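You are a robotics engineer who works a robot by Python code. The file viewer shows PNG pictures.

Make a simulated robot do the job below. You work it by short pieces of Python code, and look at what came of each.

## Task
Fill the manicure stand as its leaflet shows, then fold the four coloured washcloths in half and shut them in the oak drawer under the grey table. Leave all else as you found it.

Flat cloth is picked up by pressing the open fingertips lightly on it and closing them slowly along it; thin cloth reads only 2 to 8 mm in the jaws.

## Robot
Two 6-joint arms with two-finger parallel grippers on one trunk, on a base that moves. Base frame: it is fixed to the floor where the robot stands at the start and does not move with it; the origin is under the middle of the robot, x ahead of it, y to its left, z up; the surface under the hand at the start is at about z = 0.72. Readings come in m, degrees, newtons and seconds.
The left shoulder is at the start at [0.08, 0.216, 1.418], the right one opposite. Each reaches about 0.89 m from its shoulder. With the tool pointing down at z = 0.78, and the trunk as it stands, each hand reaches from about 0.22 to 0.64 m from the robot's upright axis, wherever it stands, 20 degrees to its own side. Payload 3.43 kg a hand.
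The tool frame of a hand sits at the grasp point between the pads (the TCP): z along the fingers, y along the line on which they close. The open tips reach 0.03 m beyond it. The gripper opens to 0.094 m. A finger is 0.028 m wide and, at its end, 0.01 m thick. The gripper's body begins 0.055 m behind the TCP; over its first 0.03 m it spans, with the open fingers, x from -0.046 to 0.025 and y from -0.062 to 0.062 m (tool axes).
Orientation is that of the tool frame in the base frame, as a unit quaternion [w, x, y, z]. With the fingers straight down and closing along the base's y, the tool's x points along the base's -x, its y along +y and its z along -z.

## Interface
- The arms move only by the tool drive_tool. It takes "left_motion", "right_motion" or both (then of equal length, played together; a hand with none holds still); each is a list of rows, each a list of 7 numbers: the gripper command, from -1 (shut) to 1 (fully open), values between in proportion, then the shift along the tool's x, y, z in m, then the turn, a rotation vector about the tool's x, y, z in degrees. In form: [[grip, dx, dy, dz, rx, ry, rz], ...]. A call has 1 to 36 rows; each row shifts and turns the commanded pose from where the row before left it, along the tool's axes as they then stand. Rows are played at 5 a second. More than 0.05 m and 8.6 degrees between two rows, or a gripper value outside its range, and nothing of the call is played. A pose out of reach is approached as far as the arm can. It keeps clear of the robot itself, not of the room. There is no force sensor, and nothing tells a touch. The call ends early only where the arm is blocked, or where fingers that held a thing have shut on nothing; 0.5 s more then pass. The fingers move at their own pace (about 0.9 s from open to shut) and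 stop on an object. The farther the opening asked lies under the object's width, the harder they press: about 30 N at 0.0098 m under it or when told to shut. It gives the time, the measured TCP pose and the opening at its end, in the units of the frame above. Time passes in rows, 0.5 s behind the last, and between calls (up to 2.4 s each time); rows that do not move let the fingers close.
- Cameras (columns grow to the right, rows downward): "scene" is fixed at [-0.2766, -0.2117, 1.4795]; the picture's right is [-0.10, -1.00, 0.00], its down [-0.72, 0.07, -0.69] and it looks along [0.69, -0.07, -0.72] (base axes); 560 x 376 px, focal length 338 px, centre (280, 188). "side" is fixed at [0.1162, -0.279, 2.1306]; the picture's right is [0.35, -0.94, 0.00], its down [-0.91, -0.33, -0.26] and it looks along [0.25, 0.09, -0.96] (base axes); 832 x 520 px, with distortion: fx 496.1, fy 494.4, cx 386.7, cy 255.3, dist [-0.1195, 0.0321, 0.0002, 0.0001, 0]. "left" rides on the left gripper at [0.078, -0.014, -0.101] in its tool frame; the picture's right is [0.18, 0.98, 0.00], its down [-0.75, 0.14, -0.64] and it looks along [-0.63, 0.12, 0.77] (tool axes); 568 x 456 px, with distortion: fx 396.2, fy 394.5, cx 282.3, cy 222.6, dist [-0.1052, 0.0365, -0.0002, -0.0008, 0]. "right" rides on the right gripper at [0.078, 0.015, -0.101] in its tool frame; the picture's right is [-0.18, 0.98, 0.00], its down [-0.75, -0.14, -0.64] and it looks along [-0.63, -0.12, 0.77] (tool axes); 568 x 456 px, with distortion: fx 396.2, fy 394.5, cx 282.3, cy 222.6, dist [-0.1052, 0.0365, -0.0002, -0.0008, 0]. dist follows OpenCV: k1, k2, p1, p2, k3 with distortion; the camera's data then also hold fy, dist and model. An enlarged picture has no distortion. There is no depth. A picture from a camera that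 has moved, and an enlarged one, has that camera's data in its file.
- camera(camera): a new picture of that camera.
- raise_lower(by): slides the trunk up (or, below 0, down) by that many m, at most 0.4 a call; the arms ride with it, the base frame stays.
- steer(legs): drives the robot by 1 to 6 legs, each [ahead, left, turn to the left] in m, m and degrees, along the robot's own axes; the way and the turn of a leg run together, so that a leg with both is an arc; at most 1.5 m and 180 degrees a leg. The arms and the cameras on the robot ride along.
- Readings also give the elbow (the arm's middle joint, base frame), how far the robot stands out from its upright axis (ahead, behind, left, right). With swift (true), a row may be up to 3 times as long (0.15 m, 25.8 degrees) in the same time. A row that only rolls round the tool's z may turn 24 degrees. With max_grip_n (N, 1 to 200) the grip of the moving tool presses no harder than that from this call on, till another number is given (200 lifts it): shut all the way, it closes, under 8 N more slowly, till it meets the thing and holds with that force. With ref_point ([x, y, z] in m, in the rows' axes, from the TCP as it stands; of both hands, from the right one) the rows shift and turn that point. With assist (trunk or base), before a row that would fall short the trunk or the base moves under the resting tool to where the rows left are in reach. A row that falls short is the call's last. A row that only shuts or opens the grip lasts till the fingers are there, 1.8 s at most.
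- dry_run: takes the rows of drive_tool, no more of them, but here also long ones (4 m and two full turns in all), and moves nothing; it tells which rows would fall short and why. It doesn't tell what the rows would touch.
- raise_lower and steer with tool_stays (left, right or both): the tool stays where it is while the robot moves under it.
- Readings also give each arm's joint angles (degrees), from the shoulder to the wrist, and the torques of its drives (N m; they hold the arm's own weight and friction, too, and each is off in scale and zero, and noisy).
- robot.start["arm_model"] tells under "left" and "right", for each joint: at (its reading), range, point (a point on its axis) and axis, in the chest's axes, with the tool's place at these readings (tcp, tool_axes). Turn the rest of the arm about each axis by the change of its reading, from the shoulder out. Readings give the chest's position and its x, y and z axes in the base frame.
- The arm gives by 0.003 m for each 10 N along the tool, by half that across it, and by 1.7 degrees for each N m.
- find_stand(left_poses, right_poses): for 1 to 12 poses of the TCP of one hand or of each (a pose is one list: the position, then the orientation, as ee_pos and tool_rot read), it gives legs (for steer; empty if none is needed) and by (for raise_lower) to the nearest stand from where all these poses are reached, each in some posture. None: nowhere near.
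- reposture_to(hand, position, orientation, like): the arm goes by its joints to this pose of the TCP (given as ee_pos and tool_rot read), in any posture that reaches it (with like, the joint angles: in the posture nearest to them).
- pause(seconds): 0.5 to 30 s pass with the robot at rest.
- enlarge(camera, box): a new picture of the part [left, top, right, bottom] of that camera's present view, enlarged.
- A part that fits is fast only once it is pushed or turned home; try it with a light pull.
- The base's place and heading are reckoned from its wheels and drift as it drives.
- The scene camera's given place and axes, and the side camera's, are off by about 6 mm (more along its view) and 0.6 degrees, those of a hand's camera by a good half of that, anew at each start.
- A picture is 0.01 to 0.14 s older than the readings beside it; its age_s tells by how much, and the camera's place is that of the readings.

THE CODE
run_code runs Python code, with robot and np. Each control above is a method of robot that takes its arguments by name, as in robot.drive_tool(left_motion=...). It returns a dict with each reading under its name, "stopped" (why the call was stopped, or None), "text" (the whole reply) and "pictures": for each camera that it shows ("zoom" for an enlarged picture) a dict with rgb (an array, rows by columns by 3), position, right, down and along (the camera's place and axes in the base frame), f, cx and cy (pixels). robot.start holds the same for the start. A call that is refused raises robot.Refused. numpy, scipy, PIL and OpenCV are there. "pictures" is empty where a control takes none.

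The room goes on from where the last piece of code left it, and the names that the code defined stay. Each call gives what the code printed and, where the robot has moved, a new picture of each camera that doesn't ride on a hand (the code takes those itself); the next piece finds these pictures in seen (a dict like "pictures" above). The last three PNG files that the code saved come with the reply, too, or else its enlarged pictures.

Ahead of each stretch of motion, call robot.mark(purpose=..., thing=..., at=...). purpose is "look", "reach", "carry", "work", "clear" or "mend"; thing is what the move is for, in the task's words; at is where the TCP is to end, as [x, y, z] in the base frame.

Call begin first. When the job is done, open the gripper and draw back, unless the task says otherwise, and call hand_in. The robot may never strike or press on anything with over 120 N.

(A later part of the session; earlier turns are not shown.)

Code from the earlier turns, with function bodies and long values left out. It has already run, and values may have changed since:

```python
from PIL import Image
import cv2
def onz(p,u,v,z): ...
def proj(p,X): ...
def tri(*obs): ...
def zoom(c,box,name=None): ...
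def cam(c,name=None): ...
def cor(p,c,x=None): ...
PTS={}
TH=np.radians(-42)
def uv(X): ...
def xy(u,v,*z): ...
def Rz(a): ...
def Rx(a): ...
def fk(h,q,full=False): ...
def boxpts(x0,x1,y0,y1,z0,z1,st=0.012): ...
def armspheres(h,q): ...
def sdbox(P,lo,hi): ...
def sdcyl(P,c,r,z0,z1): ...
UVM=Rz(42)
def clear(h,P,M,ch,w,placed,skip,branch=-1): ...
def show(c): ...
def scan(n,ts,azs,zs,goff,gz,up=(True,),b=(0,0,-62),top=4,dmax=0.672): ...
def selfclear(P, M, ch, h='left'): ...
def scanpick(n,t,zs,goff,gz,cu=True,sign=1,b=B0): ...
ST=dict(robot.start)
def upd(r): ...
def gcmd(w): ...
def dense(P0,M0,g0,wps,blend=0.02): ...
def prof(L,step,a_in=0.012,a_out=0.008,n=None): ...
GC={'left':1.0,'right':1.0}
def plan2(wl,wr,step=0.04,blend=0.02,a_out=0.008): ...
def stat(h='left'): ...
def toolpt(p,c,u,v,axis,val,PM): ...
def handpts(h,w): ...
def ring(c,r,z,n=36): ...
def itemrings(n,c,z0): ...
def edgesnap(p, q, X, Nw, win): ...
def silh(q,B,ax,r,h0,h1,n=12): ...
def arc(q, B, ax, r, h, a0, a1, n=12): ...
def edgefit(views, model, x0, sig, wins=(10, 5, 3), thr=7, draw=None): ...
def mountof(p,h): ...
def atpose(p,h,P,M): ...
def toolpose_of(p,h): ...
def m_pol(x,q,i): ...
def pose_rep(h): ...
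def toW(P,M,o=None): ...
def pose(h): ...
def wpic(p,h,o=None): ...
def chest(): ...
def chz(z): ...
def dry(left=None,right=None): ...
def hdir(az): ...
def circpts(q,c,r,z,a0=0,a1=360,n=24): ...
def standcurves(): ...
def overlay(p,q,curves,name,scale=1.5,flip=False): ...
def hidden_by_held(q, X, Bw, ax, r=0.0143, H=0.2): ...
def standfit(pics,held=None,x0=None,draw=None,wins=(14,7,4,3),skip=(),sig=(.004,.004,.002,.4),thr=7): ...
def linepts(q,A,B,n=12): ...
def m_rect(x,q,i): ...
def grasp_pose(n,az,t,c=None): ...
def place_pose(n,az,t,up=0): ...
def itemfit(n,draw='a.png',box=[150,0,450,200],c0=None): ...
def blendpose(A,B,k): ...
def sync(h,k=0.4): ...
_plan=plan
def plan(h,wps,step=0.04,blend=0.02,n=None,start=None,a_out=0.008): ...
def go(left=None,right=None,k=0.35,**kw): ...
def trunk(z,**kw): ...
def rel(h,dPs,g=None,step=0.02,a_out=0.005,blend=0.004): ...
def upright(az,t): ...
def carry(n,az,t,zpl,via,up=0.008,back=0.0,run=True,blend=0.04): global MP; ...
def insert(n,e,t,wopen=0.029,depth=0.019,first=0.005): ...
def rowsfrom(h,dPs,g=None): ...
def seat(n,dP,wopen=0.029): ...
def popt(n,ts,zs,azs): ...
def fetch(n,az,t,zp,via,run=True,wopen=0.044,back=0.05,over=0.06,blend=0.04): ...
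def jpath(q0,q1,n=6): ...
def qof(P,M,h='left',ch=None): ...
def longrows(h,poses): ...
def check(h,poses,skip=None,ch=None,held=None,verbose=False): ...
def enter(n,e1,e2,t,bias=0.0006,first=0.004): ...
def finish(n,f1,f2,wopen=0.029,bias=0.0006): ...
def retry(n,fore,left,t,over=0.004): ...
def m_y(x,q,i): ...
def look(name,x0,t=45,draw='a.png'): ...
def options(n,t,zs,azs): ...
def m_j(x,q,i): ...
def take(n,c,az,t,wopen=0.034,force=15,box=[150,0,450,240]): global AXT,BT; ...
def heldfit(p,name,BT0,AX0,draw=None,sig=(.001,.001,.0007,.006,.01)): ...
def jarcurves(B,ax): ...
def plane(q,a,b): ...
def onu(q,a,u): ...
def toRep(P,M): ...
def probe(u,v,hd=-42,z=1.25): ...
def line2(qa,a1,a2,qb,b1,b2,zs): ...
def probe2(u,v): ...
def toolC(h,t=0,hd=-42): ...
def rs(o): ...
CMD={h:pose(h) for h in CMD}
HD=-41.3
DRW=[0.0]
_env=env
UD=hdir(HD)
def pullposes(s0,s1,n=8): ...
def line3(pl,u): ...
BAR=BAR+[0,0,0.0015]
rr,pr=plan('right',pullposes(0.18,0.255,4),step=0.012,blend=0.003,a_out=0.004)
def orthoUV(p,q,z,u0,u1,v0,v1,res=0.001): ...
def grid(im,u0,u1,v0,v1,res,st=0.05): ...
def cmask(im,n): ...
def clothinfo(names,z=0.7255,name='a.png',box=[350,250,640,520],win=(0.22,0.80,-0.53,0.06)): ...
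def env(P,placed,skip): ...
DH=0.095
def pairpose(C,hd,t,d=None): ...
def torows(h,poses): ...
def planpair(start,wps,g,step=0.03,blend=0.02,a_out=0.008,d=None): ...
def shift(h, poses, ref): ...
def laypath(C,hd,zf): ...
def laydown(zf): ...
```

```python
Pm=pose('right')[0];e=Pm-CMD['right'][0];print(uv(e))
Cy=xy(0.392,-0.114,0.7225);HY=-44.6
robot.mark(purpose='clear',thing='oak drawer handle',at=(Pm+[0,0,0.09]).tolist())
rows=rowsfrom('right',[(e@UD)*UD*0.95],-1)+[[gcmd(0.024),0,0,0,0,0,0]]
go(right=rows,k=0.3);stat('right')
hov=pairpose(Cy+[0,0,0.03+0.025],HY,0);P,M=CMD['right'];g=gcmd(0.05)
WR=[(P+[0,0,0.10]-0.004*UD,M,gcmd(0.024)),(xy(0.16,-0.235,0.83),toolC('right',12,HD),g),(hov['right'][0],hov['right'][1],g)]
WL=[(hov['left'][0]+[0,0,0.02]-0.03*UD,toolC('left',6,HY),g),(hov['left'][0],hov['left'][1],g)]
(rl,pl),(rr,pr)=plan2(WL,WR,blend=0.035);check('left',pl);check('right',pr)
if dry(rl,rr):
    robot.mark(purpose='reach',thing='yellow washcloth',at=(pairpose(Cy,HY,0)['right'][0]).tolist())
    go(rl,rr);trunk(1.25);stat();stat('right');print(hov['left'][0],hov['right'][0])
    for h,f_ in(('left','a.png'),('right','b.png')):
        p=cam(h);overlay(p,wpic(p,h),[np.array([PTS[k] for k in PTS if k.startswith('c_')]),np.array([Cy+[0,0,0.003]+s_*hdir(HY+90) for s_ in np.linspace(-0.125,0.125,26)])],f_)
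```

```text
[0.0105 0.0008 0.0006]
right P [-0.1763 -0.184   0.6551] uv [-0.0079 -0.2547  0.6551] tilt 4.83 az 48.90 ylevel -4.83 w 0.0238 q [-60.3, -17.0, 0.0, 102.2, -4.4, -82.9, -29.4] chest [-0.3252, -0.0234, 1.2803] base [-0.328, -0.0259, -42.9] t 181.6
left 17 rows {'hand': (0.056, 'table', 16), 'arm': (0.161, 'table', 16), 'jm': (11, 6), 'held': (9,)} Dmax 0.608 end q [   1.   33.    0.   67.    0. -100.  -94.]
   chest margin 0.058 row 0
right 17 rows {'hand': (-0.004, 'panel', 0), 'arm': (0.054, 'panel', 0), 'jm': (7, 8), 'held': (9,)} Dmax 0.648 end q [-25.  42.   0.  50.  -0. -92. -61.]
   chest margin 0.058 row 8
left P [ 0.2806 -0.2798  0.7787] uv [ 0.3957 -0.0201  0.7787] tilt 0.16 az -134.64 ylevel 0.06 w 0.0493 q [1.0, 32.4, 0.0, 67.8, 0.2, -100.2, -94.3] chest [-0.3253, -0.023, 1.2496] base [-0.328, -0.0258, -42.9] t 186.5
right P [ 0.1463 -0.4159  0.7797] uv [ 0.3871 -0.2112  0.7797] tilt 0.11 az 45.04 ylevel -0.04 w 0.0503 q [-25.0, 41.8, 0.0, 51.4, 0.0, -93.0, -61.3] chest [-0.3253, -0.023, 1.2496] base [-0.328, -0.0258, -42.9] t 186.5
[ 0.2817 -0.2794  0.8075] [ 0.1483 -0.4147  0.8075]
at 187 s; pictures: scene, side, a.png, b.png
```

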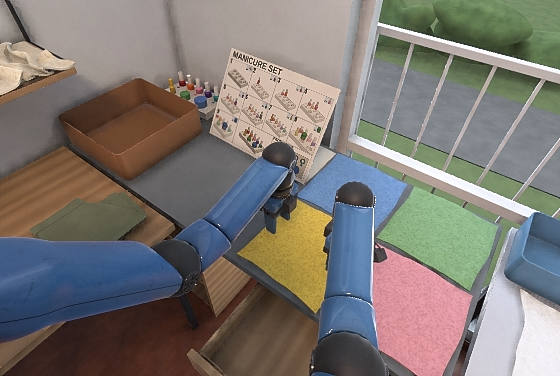

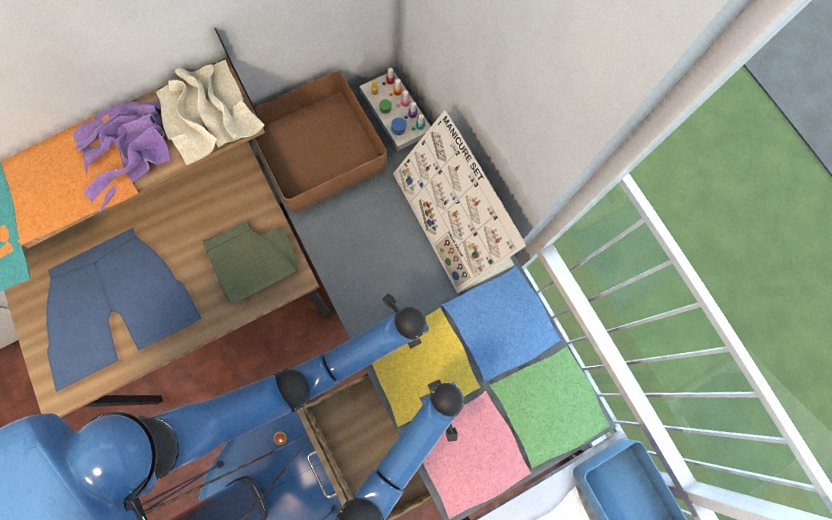

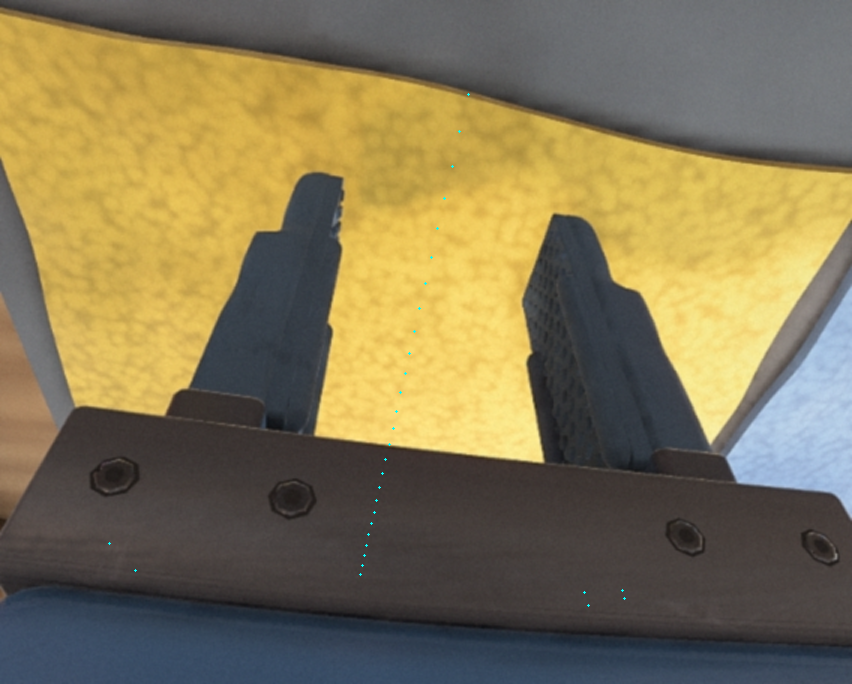

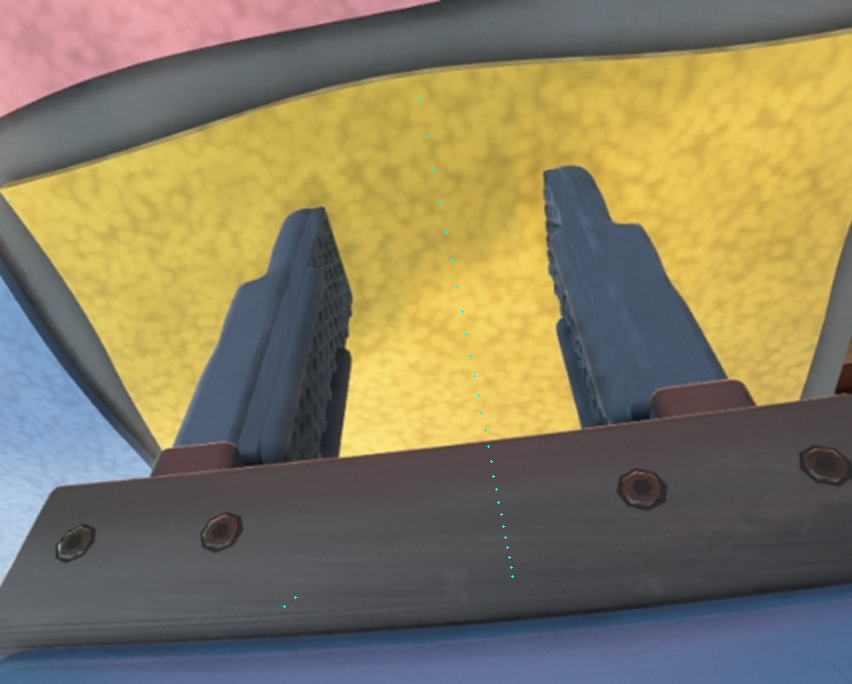

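```python
dz3=zoom('side',[280,380,360,440],'a.png')
tq={h:np.array(ST[h+'_joint torques']) for h in CMD}
def down_to(C,hd,g,step=0.008):
    T=pairpose(C,hd,0)
    for h in CMD: CMD[h]=blendpose(CMD[h],pose(h),0.5)
    (rl,pl),(rr,pr)=plan2([(*T['left'],g)],[(*T['right'],g)],step=step,a_out=0.003);return rl,rr,T
def fz(h,tq0):
    # vertical contact force from the change in shoulder and elbow torque
    q=ST[h+'_joint angles'];P,M,pts=fk(h,q,True);dt=np.array(ST[h+'_joint torques'])-tq0
    a=np.array([np.hypot(*(P-pts[1])[:2]),np.hypot(*(P-pts[3])[:2])]);return float(-(a@dt[[1,3]])/(a@a))
rl,rr,T=down_to(Cy+[0,0,0.0005],HY,gcmd(0.05))
robot.mark(purpose='reach',thing='yellow washcloth',at=T['right'][0].tolist())
go(rl,rr,k=0)
for h in CMD: print(h,'tip z %.4f'%(pose(h)[0][2]-0.03),'uv',uv(pose(h)[0])[:2],'F %.1f'%fz(h,tq[h]),ST[h+'_joint torques'])
zoom('left',[150,60,450,300],'b.png');zoom('right',[150,60,450,300],'c.png')
```

```text
left tip z 0.7248 uv [ 0.3962 -0.0193] F 2.4 [-0.07, 15.03, 0.06, 6.03, -0.05, 0.13, -0.01]
right tip z 0.7244 uv [ 0.3876 -0.2091] F 0.9 [0.01, 18.5, -0.05, 7.84, -0.01, 0.14, 0.08]
at 188 s; pictures: scene, side, a.png, b.png, c.png
```

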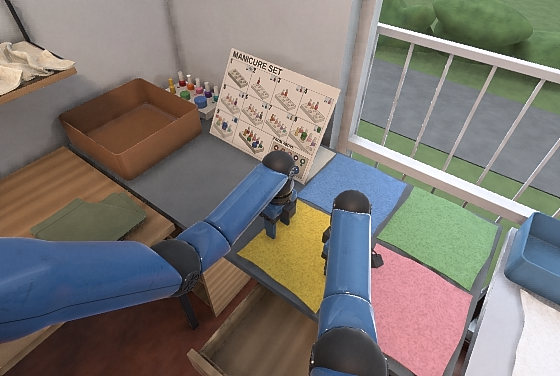

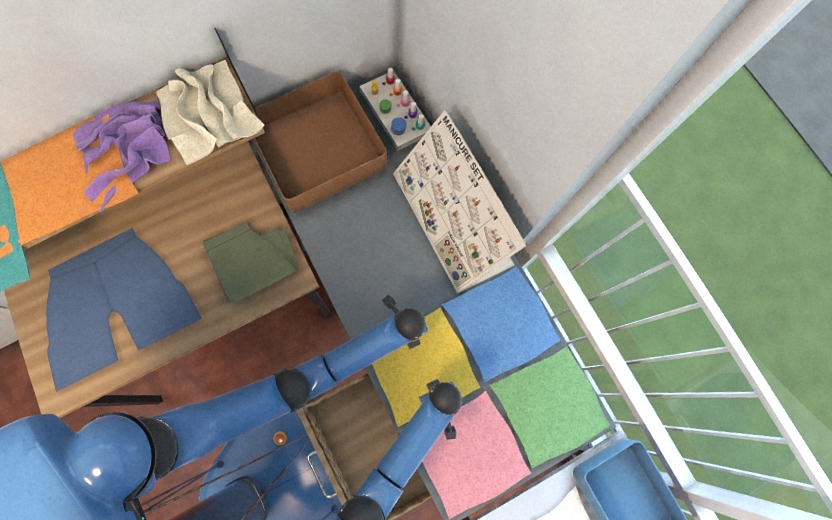

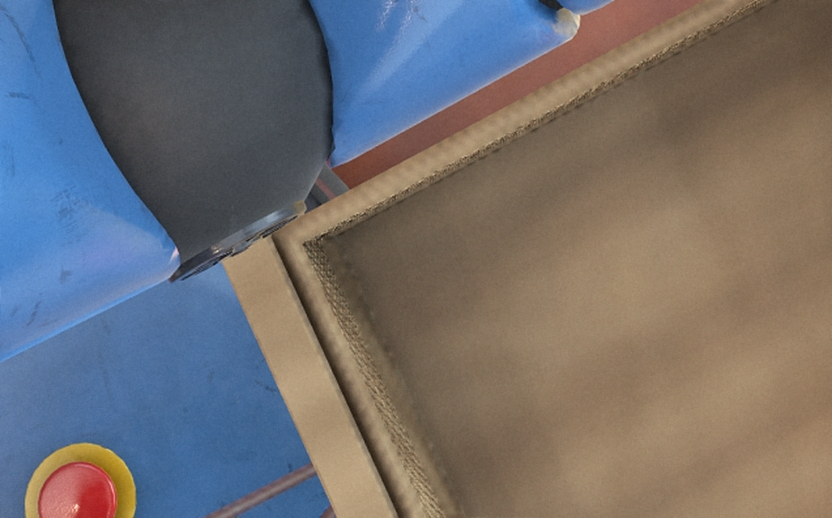

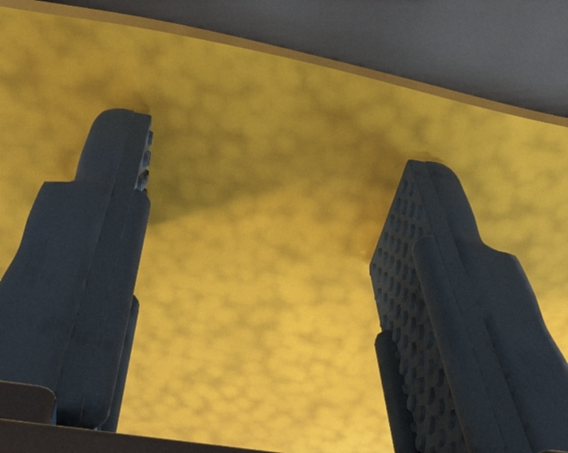

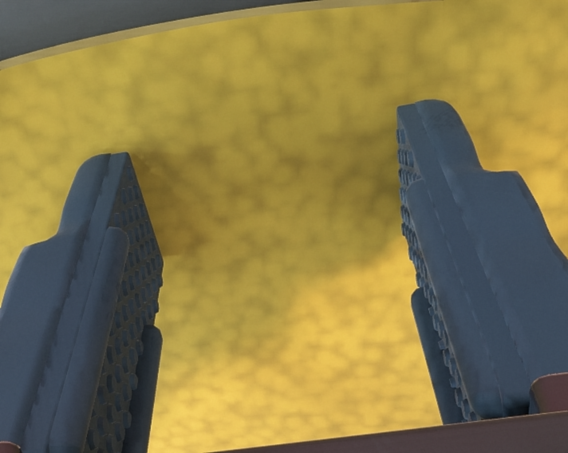

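```python
print('drawer inner corner',uv(onz(cor(dz3,'side'),303,243,0.683)))
def pinch(dl,dr,w0=0.05):
    gs=[gcmd(w) for w in np.arange(w0-0.006,0.011,-0.0065)]+[-1]
    rl=rowsfrom('left',[[0,0,-dl]])+[[g,0,0,0,0,0,0] for g in gs];rr=rowsfrom('right',[[0,0,-dr]])+[[g,0,0,0,0,0,0] for g in gs]
    go(rl,rr,k=0,max_grip_n=30)
    for h in CMD: print(h,'w',ST[h+'_grip_width'],'tip z %.4f'%(pose(h)[0][2]-0.03),'F %.1f'%fz(h,tq[h]))
robot.mark(purpose='work',thing='yellow washcloth',at=T['right'][0].tolist())
pinch(0.001,0.0016)
cam('left','b.png');cam('right','c.png');zoom('scene',[220,170,400,330],'a.png')
```

```text
drawer inner corner [ 0.0504 -0.0666  0.683 ]
left w 0.0048 tip z 0.7245 F 3.5
right w 0.0061 tip z 0.7242 F 4.9
at 196 s; pictures: scene, side, b.png, c.png, a.png
```

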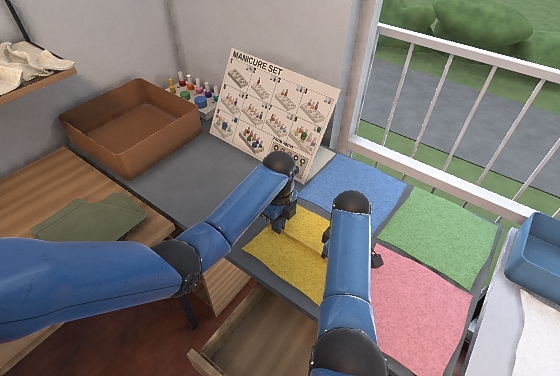

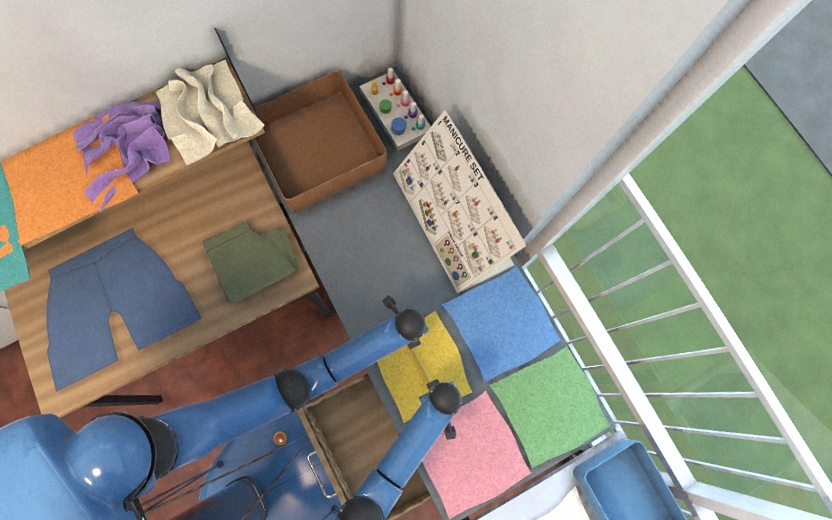

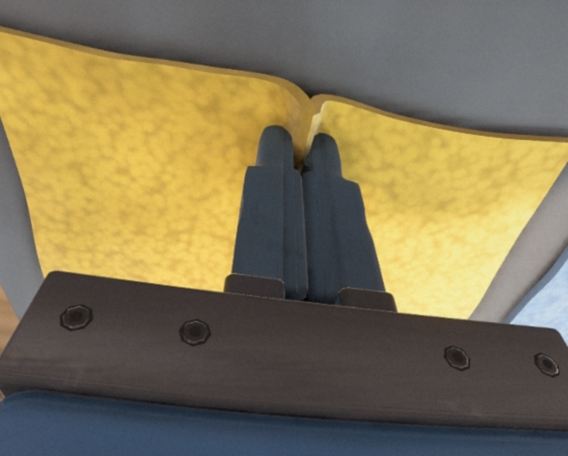

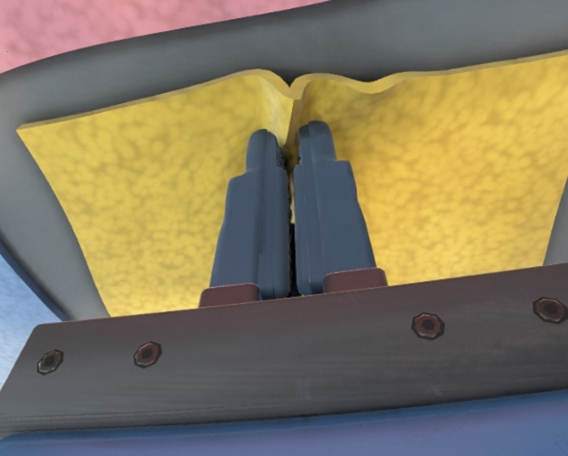

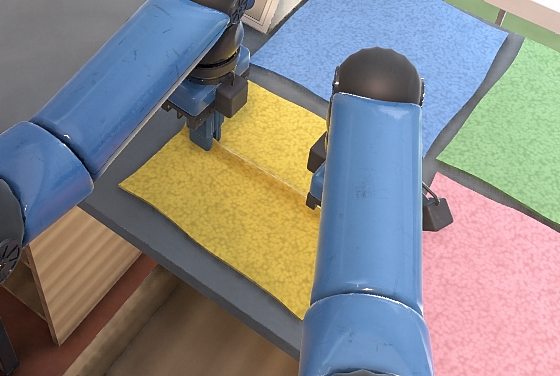

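```python
import inspect
print(DRW, CMD, GC)
stat('left');stat('right')
```

```text
[0.244] {'left': (array([ 0.2817, -0.2794,  0.752 ]), array([[ 0.7022,  0.712 , -0.    ],
       [ 0.712 , -0.7022,  0.    ],
       [-0.    ,  0.    , -1.    ]])), 'right': (array([ 0.1483, -0.4147,  0.7514]), array([[-0.7022, -0.712 , -0.    ],
       [-0.712 ,  0.7022,  0.    ],
       [ 0.    , -0.    , -1.    ]]))} {'left': -1, 'right': -1}
left P [ 0.2813 -0.28    0.7545] uv [ 0.3964 -0.0199  0.7545] tilt 0.32 az -134.74 ylevel 0.30 w 0.0048 q [0.9, 32.4, 0.0, 63.6, -0.1, -95.7, -94.3] chest [-0.3256, -0.0228, 1.2496] base [-0.328, -0.0258, -42.9] t 195.7
right P [ 0.1486 -0.4147  0.7542] uv [ 0.3879 -0.2087  0.7542] tilt 0.49 az 45.62 ylevel -0.45 w 0.0061 q [-25.2, 42.8, 0.0, 44.9, 0.0, -87.2, -61.8] chest [-0.3256, -0.0228, 1.2496] base [-0.328, -0.0258, -42.9] t 195.7
at 196 s; pictures: none, as the robot has not moved
```

```python
DRW[0]=0.237
def laydown(zf): return [(xy(0.188,-0.25,zf+0.088),HD,15),(xy(0.112,-0.25,zf+0.013),HD,8)]
zf=0.605
C0=(CMD['left'][0]+CMD['right'][0])/2+np.array([0,0,-0.03]);print(uv(C0))
L,Rr=planpair((C0,HY,0),laypath(C0,HY,zf)+laydown(zf),-1)
print(len(L))
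for P,M,g in L: print(np.round(uv(P+0.03*M[:,2]),3),round(np.degrees(np.arccos(-M[2,2])),1))
check('left',L,'cloth');check('right',Rr,'cloth')
print(dry(longrows('left',L),longrows('right',Rr)))
```

```text
[ 0.392  -0.114   0.7217]
23
[ 0.396 -0.019  0.731] 1.2
[ 0.394 -0.019  0.752] 3.9
[ 0.392 -0.019  0.781] 7.6
[ 0.386 -0.024  0.806] 11.9
[ 0.372 -0.036  0.823] 16.9
[ 0.358 -0.048  0.839] 22.0
[ 0.342 -0.062  0.852] 26.2
[ 0.322 -0.081  0.854] 27.4
[ 0.301 -0.102  0.853] 27.9
[ 0.28  -0.123  0.852] 28.3
[ 0.26  -0.144  0.85 ] 28.7
[ 0.243 -0.155  0.836] 27.6
[ 0.232 -0.155  0.81 ] 25.0
[ 0.227 -0.155  0.781] 22.1
[ 0.227 -0.155  0.752] 19.2
[ 0.22  -0.155  0.726] 16.9
[ 0.2   -0.155  0.705] 15.7
[ 0.179 -0.155  0.685] 14.2
[ 0.158 -0.155  0.664] 12.3
[ 0.138 -0.155  0.644] 10.5
[ 0.123 -0.155  0.63 ] 9.1
[ 0.114 -0.155  0.621] 8.3
[ 0.111 -0.155  0.618] 8.0
left 23 rows {'hand': (0.005, 'panel', 22), 'arm': (0.045, 'panel', 22), 'jm': (12, 3), 'held': (9,)} Dmax 0.611 end q [-29. -15.   0. 105.  -4. -82. -61.]
   chest margin 0.058 row 0
right 23 rows {'hand': (0.007, 'panel', 22), 'arm': (0.046, 'panel', 22), 'jm': (13, 9), 'held': (9,)} Dmax 0.651 end q [-28. -16.   0. 105.  -4. -82. -62.]
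   chest margin 0.058 row 0
True
at 196 s; pictures: scene, side
```

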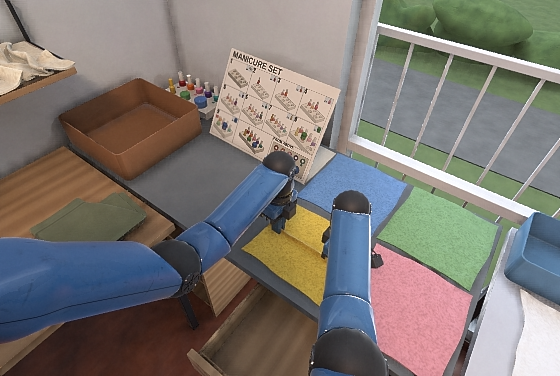

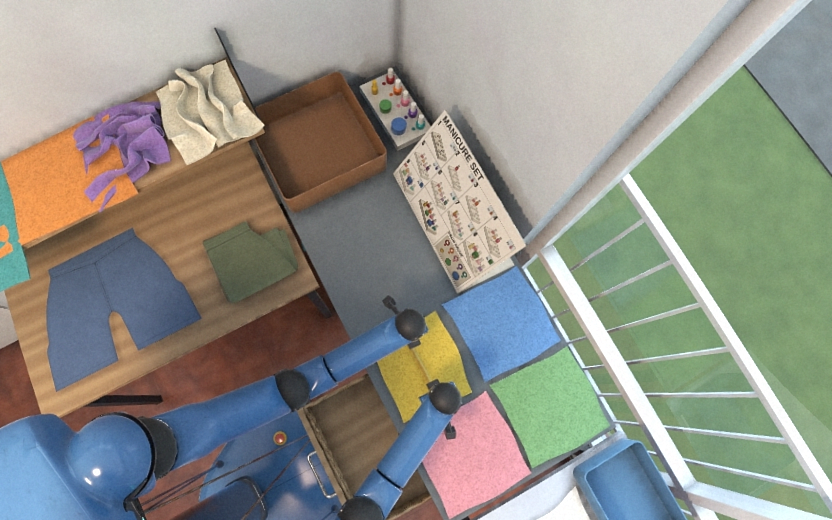

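```python
L,Rr=planpair((C0,HY,0),laypath(C0,HY,zf)[:3]+[(xy(0.228,-0.25,0.80),HD,24)],-1)
robot.mark(purpose='carry',thing='yellow washcloth',at=[float(x) for x in L[-1][0]])
rl,rr=longrows('left',L),longrows('right',Rr)
if dry(rl,rr): go(rl,rr,k=0)
stat('left');stat('right')
cam('left','l.png');cam('right','r.png')
```

```text
left P [ 0.055  -0.2594  0.8266] uv [ 0.2145 -0.156   0.8266] tilt 24.14 az -131.25 ylevel 24.14 w 0.0044 q [-24.2, -4.0, 0.0, 124.3, -9.6, -98.0, -69.1] chest [-0.325, -0.0232, 1.2496] base [-0.328, -0.0258, -42.9] t 199.1
right P [-0.0701 -0.4018  0.8263] uv [ 0.2167 -0.3455  0.8263] tilt 24.19 az 48.72 ylevel -24.19 w 0.0044 q [-22.8, -4.6, 0.0, 124.8, -9.2, -97.6, -70.3] chest [-0.325, -0.0232, 1.2496] base [-0.328, -0.0258, -42.9] t 199.1
at 200 s; pictures: scene, side, l.png, r.png
```

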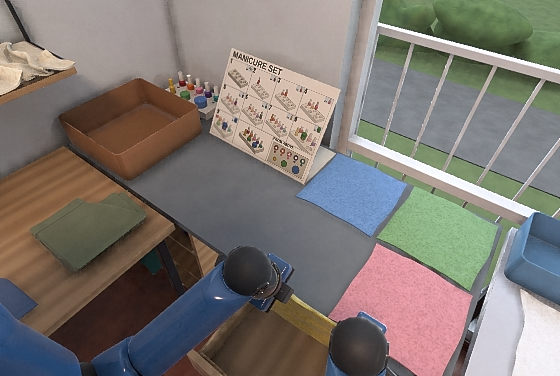

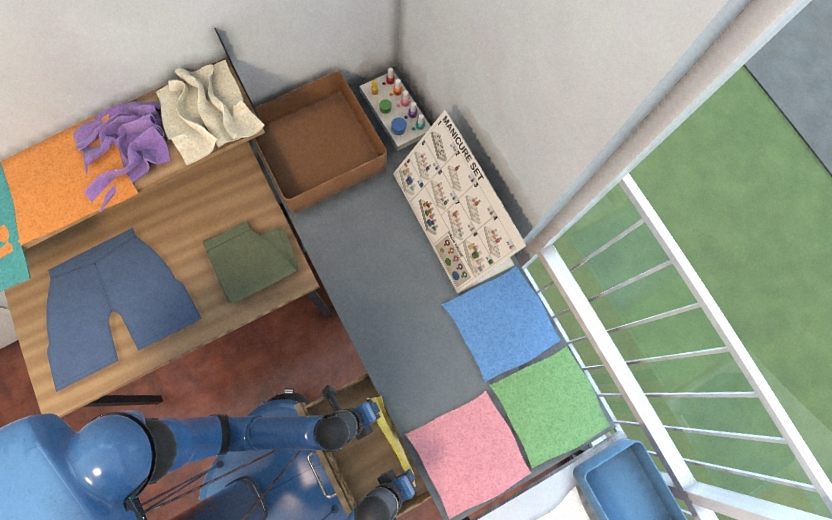

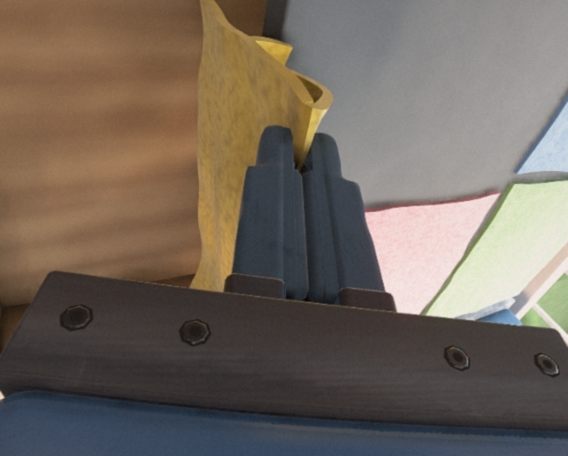

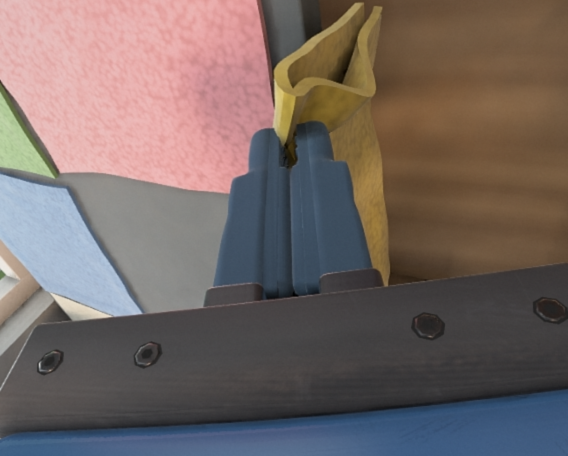

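```python
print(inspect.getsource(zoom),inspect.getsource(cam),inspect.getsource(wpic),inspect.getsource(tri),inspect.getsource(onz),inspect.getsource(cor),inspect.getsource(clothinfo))
zs=zoom('scene',[220,260,380,376],'a.png');zd=zoom('side',[320,370,480,510],'b.png')
```

```text
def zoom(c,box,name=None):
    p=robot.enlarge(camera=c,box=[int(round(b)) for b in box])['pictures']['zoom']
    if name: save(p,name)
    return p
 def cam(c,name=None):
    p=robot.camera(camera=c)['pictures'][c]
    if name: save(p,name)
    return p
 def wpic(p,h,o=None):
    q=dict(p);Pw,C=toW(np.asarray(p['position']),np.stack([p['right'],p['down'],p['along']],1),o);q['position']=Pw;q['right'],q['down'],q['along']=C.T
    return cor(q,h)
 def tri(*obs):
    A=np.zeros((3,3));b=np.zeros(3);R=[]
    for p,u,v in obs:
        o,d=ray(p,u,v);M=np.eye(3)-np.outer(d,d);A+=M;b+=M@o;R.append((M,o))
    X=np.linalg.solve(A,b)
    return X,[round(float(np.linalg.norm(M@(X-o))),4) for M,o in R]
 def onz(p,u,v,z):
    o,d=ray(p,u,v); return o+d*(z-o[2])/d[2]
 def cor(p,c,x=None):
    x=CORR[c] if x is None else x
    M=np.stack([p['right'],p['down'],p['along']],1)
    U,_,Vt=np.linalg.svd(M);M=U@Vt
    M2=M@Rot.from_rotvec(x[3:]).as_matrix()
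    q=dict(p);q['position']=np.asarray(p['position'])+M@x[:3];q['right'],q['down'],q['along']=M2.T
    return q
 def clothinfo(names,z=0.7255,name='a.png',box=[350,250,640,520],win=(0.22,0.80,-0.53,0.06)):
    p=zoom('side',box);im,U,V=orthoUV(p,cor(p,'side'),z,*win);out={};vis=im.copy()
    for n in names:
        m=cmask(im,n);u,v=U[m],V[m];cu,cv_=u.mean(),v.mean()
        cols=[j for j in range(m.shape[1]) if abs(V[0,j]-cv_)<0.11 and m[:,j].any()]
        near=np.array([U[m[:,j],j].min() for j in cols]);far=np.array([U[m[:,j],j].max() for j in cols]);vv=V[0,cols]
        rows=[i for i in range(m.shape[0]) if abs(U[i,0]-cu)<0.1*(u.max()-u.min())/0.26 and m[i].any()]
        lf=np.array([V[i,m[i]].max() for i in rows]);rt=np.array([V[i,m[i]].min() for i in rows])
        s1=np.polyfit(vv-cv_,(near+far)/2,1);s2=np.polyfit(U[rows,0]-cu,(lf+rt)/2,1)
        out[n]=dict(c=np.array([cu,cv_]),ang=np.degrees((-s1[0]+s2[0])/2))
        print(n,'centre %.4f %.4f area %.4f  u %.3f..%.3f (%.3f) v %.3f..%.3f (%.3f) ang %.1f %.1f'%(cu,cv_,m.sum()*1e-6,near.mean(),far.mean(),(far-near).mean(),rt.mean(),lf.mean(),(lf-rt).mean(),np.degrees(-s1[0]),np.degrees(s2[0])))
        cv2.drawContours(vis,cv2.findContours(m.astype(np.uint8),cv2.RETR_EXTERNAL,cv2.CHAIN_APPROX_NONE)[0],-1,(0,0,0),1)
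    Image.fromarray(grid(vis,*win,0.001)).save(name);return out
at 200 s; pictures: a.png, b.png
```

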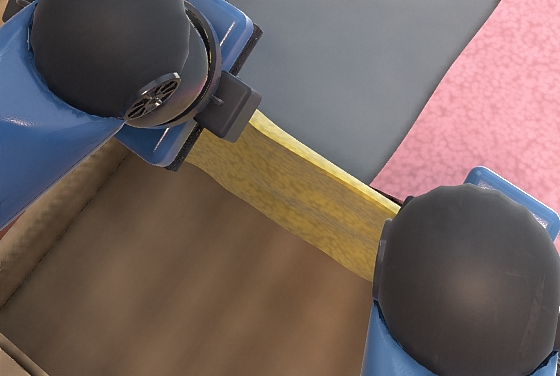

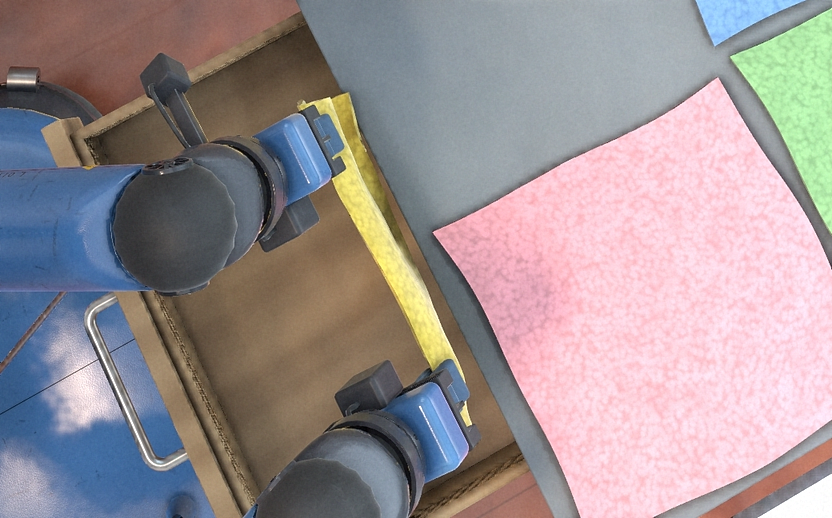

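```python
C1=xy(0.228,-0.25,0.80)
L,Rr=planpair((C1,HD,24),[(xy(0.229,-0.25,zf+0.122),HD,17)]+laydown(zf),-1,step=0.025)
check('left',L,'cloth');check('right',Rr,'cloth')
robot.mark(purpose='work',thing='fold the yellow washcloth in half into the oak drawer',at=[float(x) for x in L[-1][0]])
rl,rr=longrows('left',L),longrows('right',Rr)
if dry(rl,rr): go(rl,rr,k=0)
stat('left');stat('right')
cam('left','l.png');cam('right','r.png');zd=zoom('side',[290,370,470,520],'b.png')
```

```text
left 12 rows {'hand': (0.005, 'panel', 11), 'arm': (0.045, 'panel', 11), 'jm': (17, 0), 'held': (9,)} Dmax 0.475 end q [-29. -15.   0. 105.  -4. -82. -61.]
   chest margin 0.066 row 2
right 12 rows {'hand': (0.007, 'panel', 11), 'arm': (0.046, 'panel', 11), 'jm': (18, 0), 'held': (9,)} Dmax 0.473 end q [-28. -16.   0. 105.  -4. -82. -62.]
   chest margin 0.067 row 2
left P [-0.0254 -0.1869  0.6478] uv [ 0.1062 -0.1559  0.6478] tilt 8.42 az -131.38 ylevel 8.42 w 0.0044 q [-29.0, -15.5, 0.0, 105.0, -4.2, -82.2, -60.8] chest [-0.3252, -0.023, 1.2497] base [-0.328, -0.0258, -42.9] t 202.2
right P [-0.1496 -0.3301  0.6482] uv [ 0.1096 -0.3454  0.6482] tilt 8.36 az 48.72 ylevel -8.36 w 0.0044 q [-27.6, -15.9, 0.0, 105.4, -3.8, -81.9, -62.1] chest [-0.3252, -0.023, 1.2497] base [-0.328, -0.0258, -42.9] t 202.2
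at 202 s; pictures: scene, side, l.png, r.png, b.png
```

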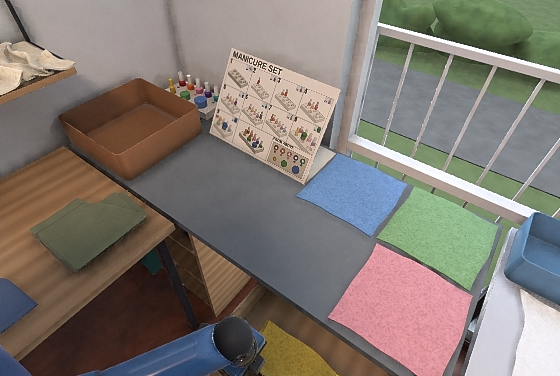

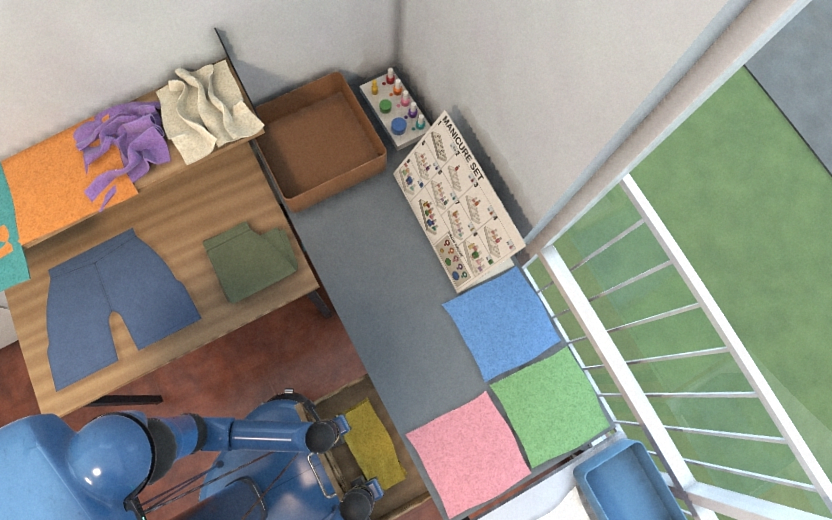

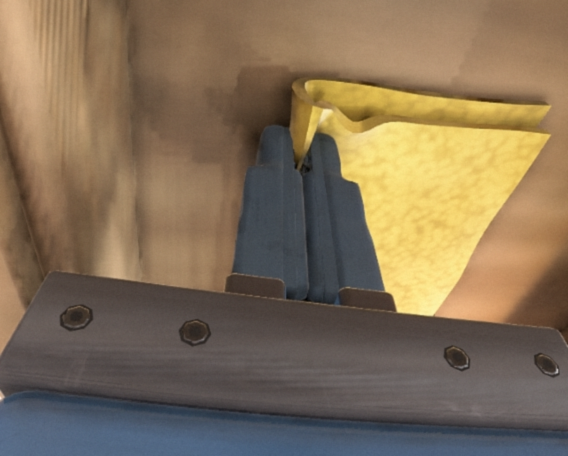

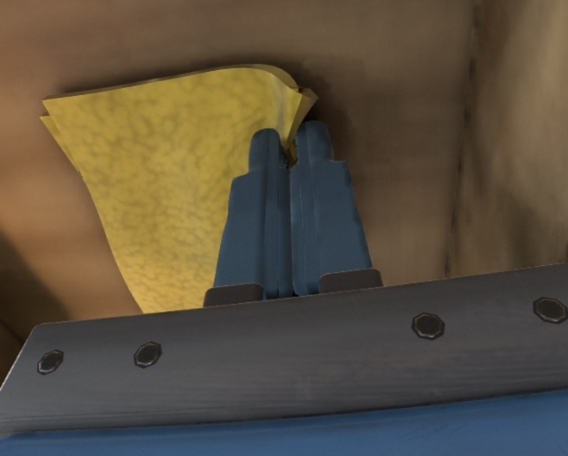

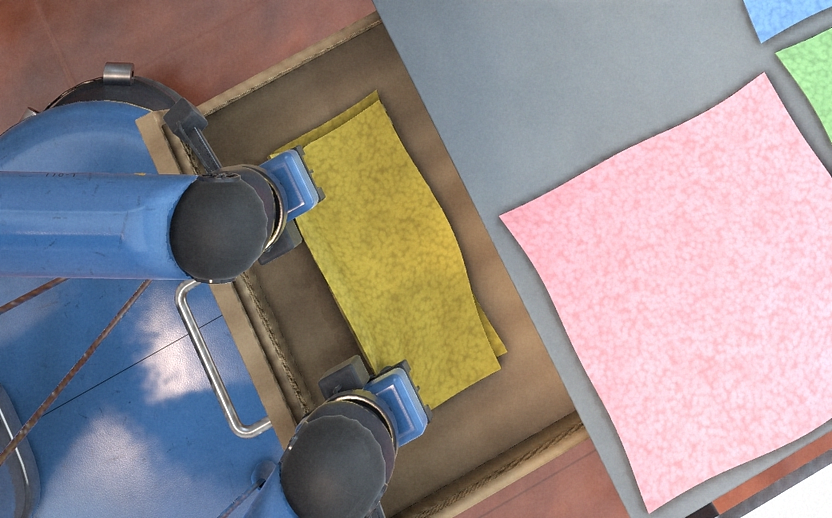

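```python
CI=clothinfo(['pink','blue','green'])
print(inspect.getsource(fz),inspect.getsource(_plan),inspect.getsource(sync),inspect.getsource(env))
```

```text
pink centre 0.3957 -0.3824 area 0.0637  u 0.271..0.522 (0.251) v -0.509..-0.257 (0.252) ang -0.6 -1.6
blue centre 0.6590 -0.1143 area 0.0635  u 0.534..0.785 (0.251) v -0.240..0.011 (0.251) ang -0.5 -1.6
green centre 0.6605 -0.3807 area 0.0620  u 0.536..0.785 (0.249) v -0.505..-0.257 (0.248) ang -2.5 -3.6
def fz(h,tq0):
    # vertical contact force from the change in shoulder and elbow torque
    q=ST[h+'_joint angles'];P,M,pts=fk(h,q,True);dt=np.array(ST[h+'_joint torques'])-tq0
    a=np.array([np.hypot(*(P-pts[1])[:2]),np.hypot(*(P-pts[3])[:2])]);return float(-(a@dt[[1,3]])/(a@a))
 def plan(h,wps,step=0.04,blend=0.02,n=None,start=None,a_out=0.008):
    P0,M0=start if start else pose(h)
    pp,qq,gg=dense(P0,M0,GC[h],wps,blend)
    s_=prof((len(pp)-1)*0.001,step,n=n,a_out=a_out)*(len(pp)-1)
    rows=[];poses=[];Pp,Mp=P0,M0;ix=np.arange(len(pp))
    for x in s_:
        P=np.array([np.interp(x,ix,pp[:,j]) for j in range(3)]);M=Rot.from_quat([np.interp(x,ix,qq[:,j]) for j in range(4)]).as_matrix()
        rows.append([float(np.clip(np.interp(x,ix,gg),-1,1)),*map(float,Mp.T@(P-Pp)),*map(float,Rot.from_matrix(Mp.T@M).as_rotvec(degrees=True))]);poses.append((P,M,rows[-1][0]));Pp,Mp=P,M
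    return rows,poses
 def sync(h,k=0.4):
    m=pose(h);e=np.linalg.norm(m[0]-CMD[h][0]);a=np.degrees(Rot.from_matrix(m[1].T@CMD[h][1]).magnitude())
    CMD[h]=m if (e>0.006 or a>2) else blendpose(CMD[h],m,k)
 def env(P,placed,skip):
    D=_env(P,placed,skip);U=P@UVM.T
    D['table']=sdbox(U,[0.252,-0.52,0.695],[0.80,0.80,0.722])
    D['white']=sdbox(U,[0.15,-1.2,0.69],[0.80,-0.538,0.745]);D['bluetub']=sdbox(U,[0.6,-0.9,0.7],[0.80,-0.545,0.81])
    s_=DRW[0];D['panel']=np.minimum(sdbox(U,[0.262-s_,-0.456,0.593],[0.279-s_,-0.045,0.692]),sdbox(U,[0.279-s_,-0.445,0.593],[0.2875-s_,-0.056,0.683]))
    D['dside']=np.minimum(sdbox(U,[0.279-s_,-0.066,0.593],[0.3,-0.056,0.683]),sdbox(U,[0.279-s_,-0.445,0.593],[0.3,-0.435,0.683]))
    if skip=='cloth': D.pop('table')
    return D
at 202 s; pictures: a.png
```

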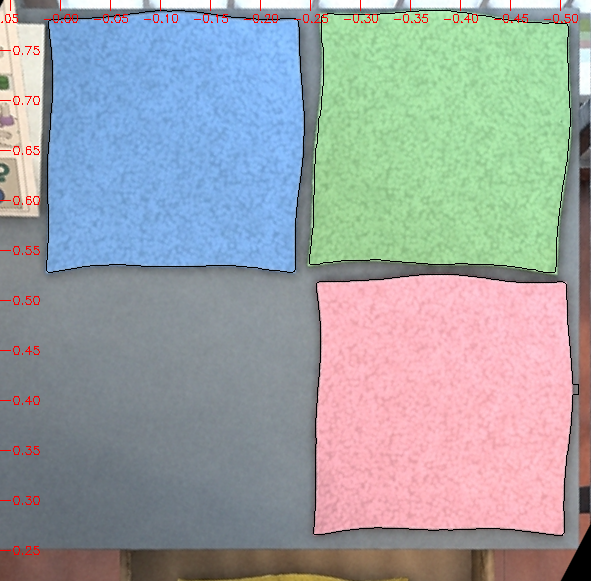

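```python
def tipc():
    return sum(CMD[h][0]+0.03*CMD[h][1][:,2] for h in CMD)/2
def planpairg(start,wps,step=0.035,blend=0.03,a_out=0.008,d=None):
    d=DH if d is None else d
    C0,hd0,t0=start
    _,ps=_plan('left',[(C,toolC('left',t,hd),g) for C,hd,t,g in wps],step,blend,None,(C0,toolC('left',t0,hd0)),a_out)
    L=[(P+d*M[:,0]-0.03*M[:,2],M,gg) for P,M,gg in ps];Rr=[(P-d*M[:,0]-0.03*M[:,2],M@Rz(180),gg) for P,M,gg in ps]
    return L,Rr
Cp=xy(0.3945,-0.3824,0.7225);HP=-43.6
g3=gcmd(0.028);g5=gcmd(0.05)
Cs=tipc();print(uv(Cs))
gs=dict(GC);GC['left']=GC['right']=g3
L,Rr=planpairg((Cs,HD,8),[(xy(0.118,-0.25,0.66),HD,10,g3),(xy(0.19,-0.27,0.775),HD,18,g5),(xy(0.30,-0.335,0.80),HP,12,g5),(Cp+[0,0,0.05],HP,0,g5)])
GC.update(gs)
check('left',L,None);check('right',Rr,None)
rl=[[g3,0,0,0,0,0,0]]+longrows('left',L);rr=[[g3,0,0,0,0,0,0]]+longrows('right',Rr)
print(len(rl),dry(rl,rr))
```

```text
[ 0.112 -0.25   0.618]
left 16 rows {'hand': (0.012, 'panel', 0), 'arm': (0.052, 'panel', 0), 'jm': (9, 9), 'held': (9,)} Dmax 0.649 end q [-25.  45.   0.  50.   0. -94. -67.]
   chest margin 0.058 row 7
right 16 rows {'hand': (0.013, 'panel', 0), 'arm': (0.054, 'panel', 0), 'jm': (6, 10), 'held': (9,)} Dmax 0.588 end q [   2.   31.    0.   74.    0. -105.  -90.]
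   chest margin 0.058 row 8
17 True
at 202 s; pictures: scene, side
```

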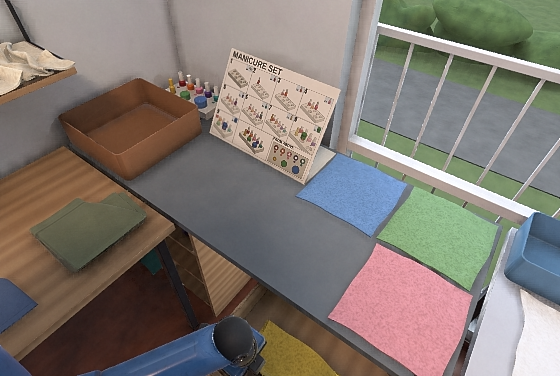

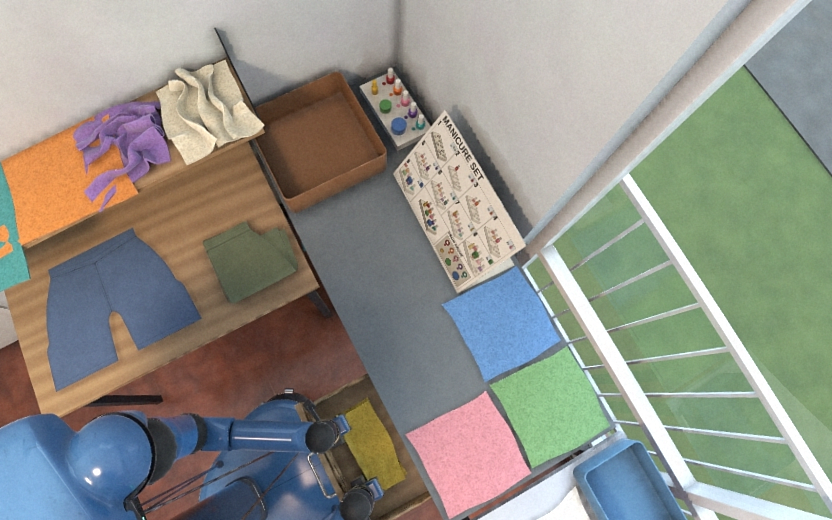

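```python
robot.mark(purpose='clear',thing='yellow washcloth',at=[float(x) for x in L[3][0]])
go(rl[:1],rr[:1],k=0)
robot.mark(purpose='reach',thing='pink washcloth',at=[float(x) for x in L[-1][0]])
go(rl[1:],rr[1:])
stat('left');stat('right')
pl=cam('left','l.png');pr=cam('right','r.png');zd=zoom('side',[290,370,470,520],'b.png')
```

```text
left P [ 0.1029 -0.4801  0.8016] uv [ 0.3977 -0.2879  0.8016] tilt 0.00 az -133.76 ylevel 0.00 w 0.05 q [-25.5, 44.9, 0.0, 49.6, 0.0, -94.4, -67.0] chest [-0.3249, -0.0235, 1.2496] base [-0.328, -0.0258, -42.9] t 211.2
right P [-0.0279 -0.6176  0.8023] uv [ 0.3926 -0.4776  0.8023] tilt 0.16 az 46.49 ylevel 0.06 w 0.0503 q [2.0, 31.3, 0.0, 74.1, 0.2, -105.4, -89.7] chest [-0.3249, -0.0235, 1.2496] base [-0.328, -0.0258, -42.9] t 211.2
at 211 s; pictures: scene, side, l.png, r.png, b.png
```

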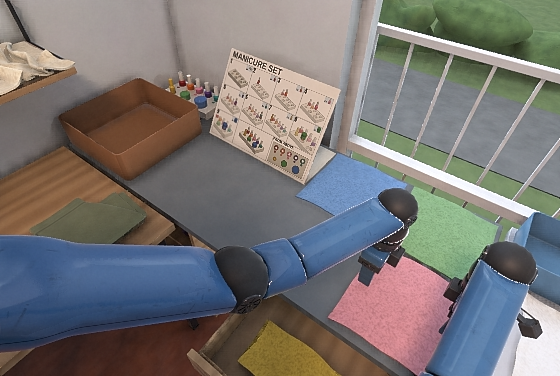

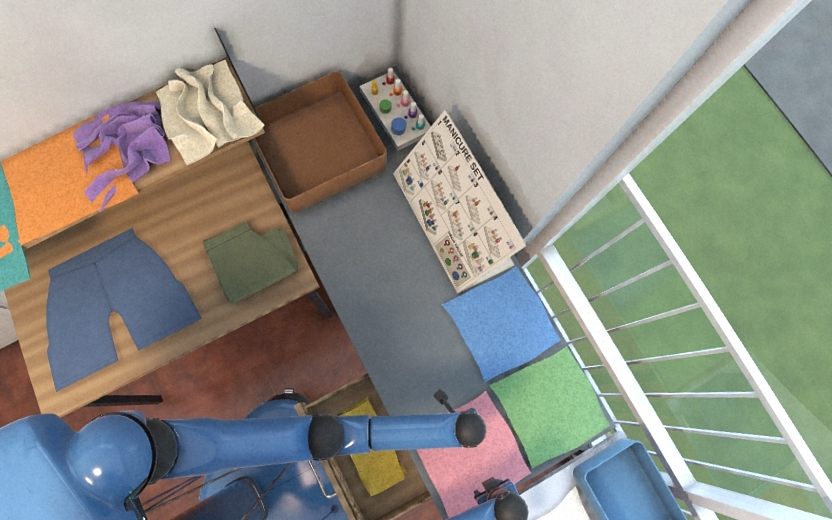

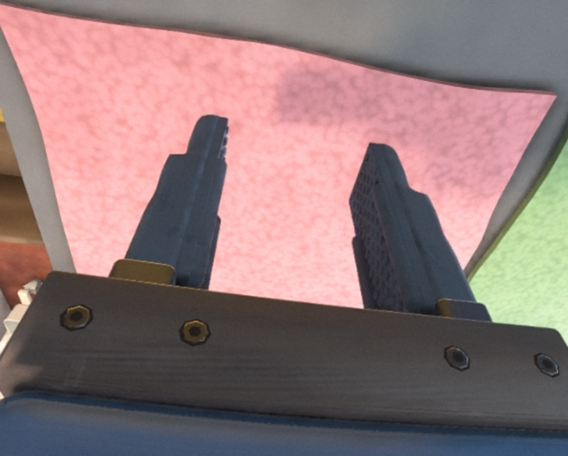

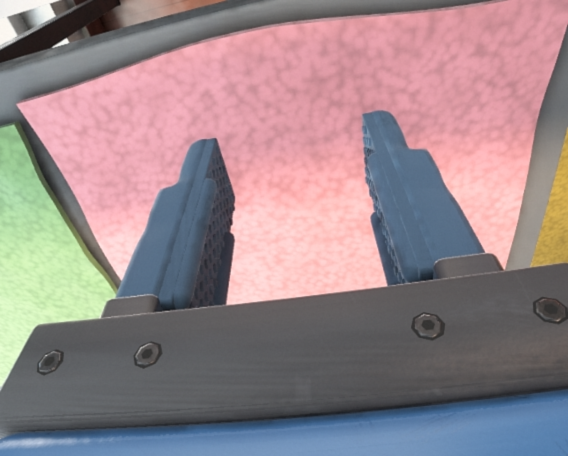

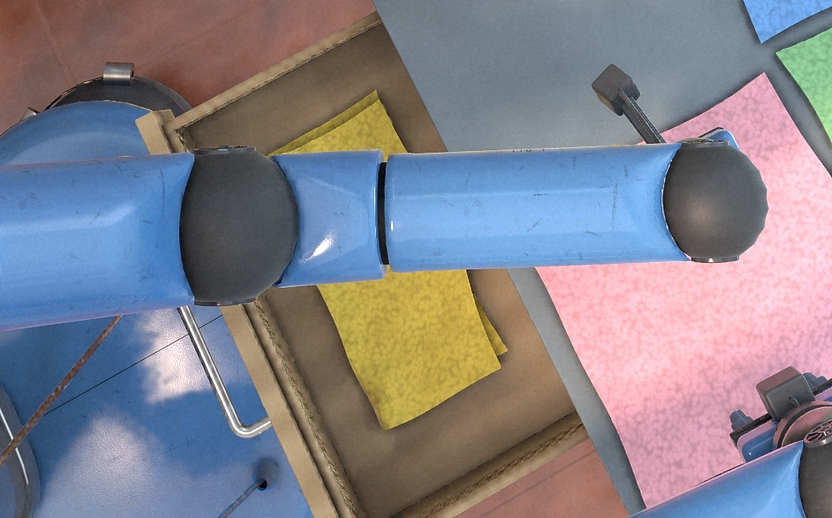

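```python
ql=wpic(pl,'left');qr=wpic(pr,'right')
for n,q,px in [('L near',ql,(-1,1)),('L far',ql,(556,96)),('R far',qr,(16,105)),('R near',qr,(571,-5))]:
    print(n,uv(onz(q,*px,0.7252)))
p=zoom('side',[350,250,640,520]);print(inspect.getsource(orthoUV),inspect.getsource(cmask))
for h,pp,q in [('left',pl,ql),('right',pr,qr)]:
    im,U,V=orthoUV(pp,q,0.7252,0.22,0.58,-0.55,-0.20)
    Image.fromarray(grid(im,0.22,0.58,-0.55,-0.20,0.001)).resize((700,720)).save(h[0]+'.png')
```

```text
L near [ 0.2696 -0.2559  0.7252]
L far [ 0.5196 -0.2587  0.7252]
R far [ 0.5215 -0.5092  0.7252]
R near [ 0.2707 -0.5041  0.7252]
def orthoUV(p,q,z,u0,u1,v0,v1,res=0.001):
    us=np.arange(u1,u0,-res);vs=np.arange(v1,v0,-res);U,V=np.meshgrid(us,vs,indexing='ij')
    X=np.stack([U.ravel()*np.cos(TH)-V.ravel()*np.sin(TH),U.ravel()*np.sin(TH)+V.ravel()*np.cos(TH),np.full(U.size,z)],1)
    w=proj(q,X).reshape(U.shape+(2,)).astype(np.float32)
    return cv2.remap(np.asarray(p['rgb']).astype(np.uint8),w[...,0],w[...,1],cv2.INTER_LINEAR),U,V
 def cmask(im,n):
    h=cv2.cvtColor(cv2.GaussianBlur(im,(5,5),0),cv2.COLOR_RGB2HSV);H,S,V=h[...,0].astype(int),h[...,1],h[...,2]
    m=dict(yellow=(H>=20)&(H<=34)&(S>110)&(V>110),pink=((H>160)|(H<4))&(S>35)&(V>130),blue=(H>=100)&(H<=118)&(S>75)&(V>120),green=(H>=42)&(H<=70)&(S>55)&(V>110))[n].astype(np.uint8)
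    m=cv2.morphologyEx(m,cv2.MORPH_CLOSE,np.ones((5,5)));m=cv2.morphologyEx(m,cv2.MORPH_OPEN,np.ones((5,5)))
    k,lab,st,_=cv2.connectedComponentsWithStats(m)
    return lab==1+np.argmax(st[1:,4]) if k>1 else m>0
at 211 s; pictures: l.png, r.png
```

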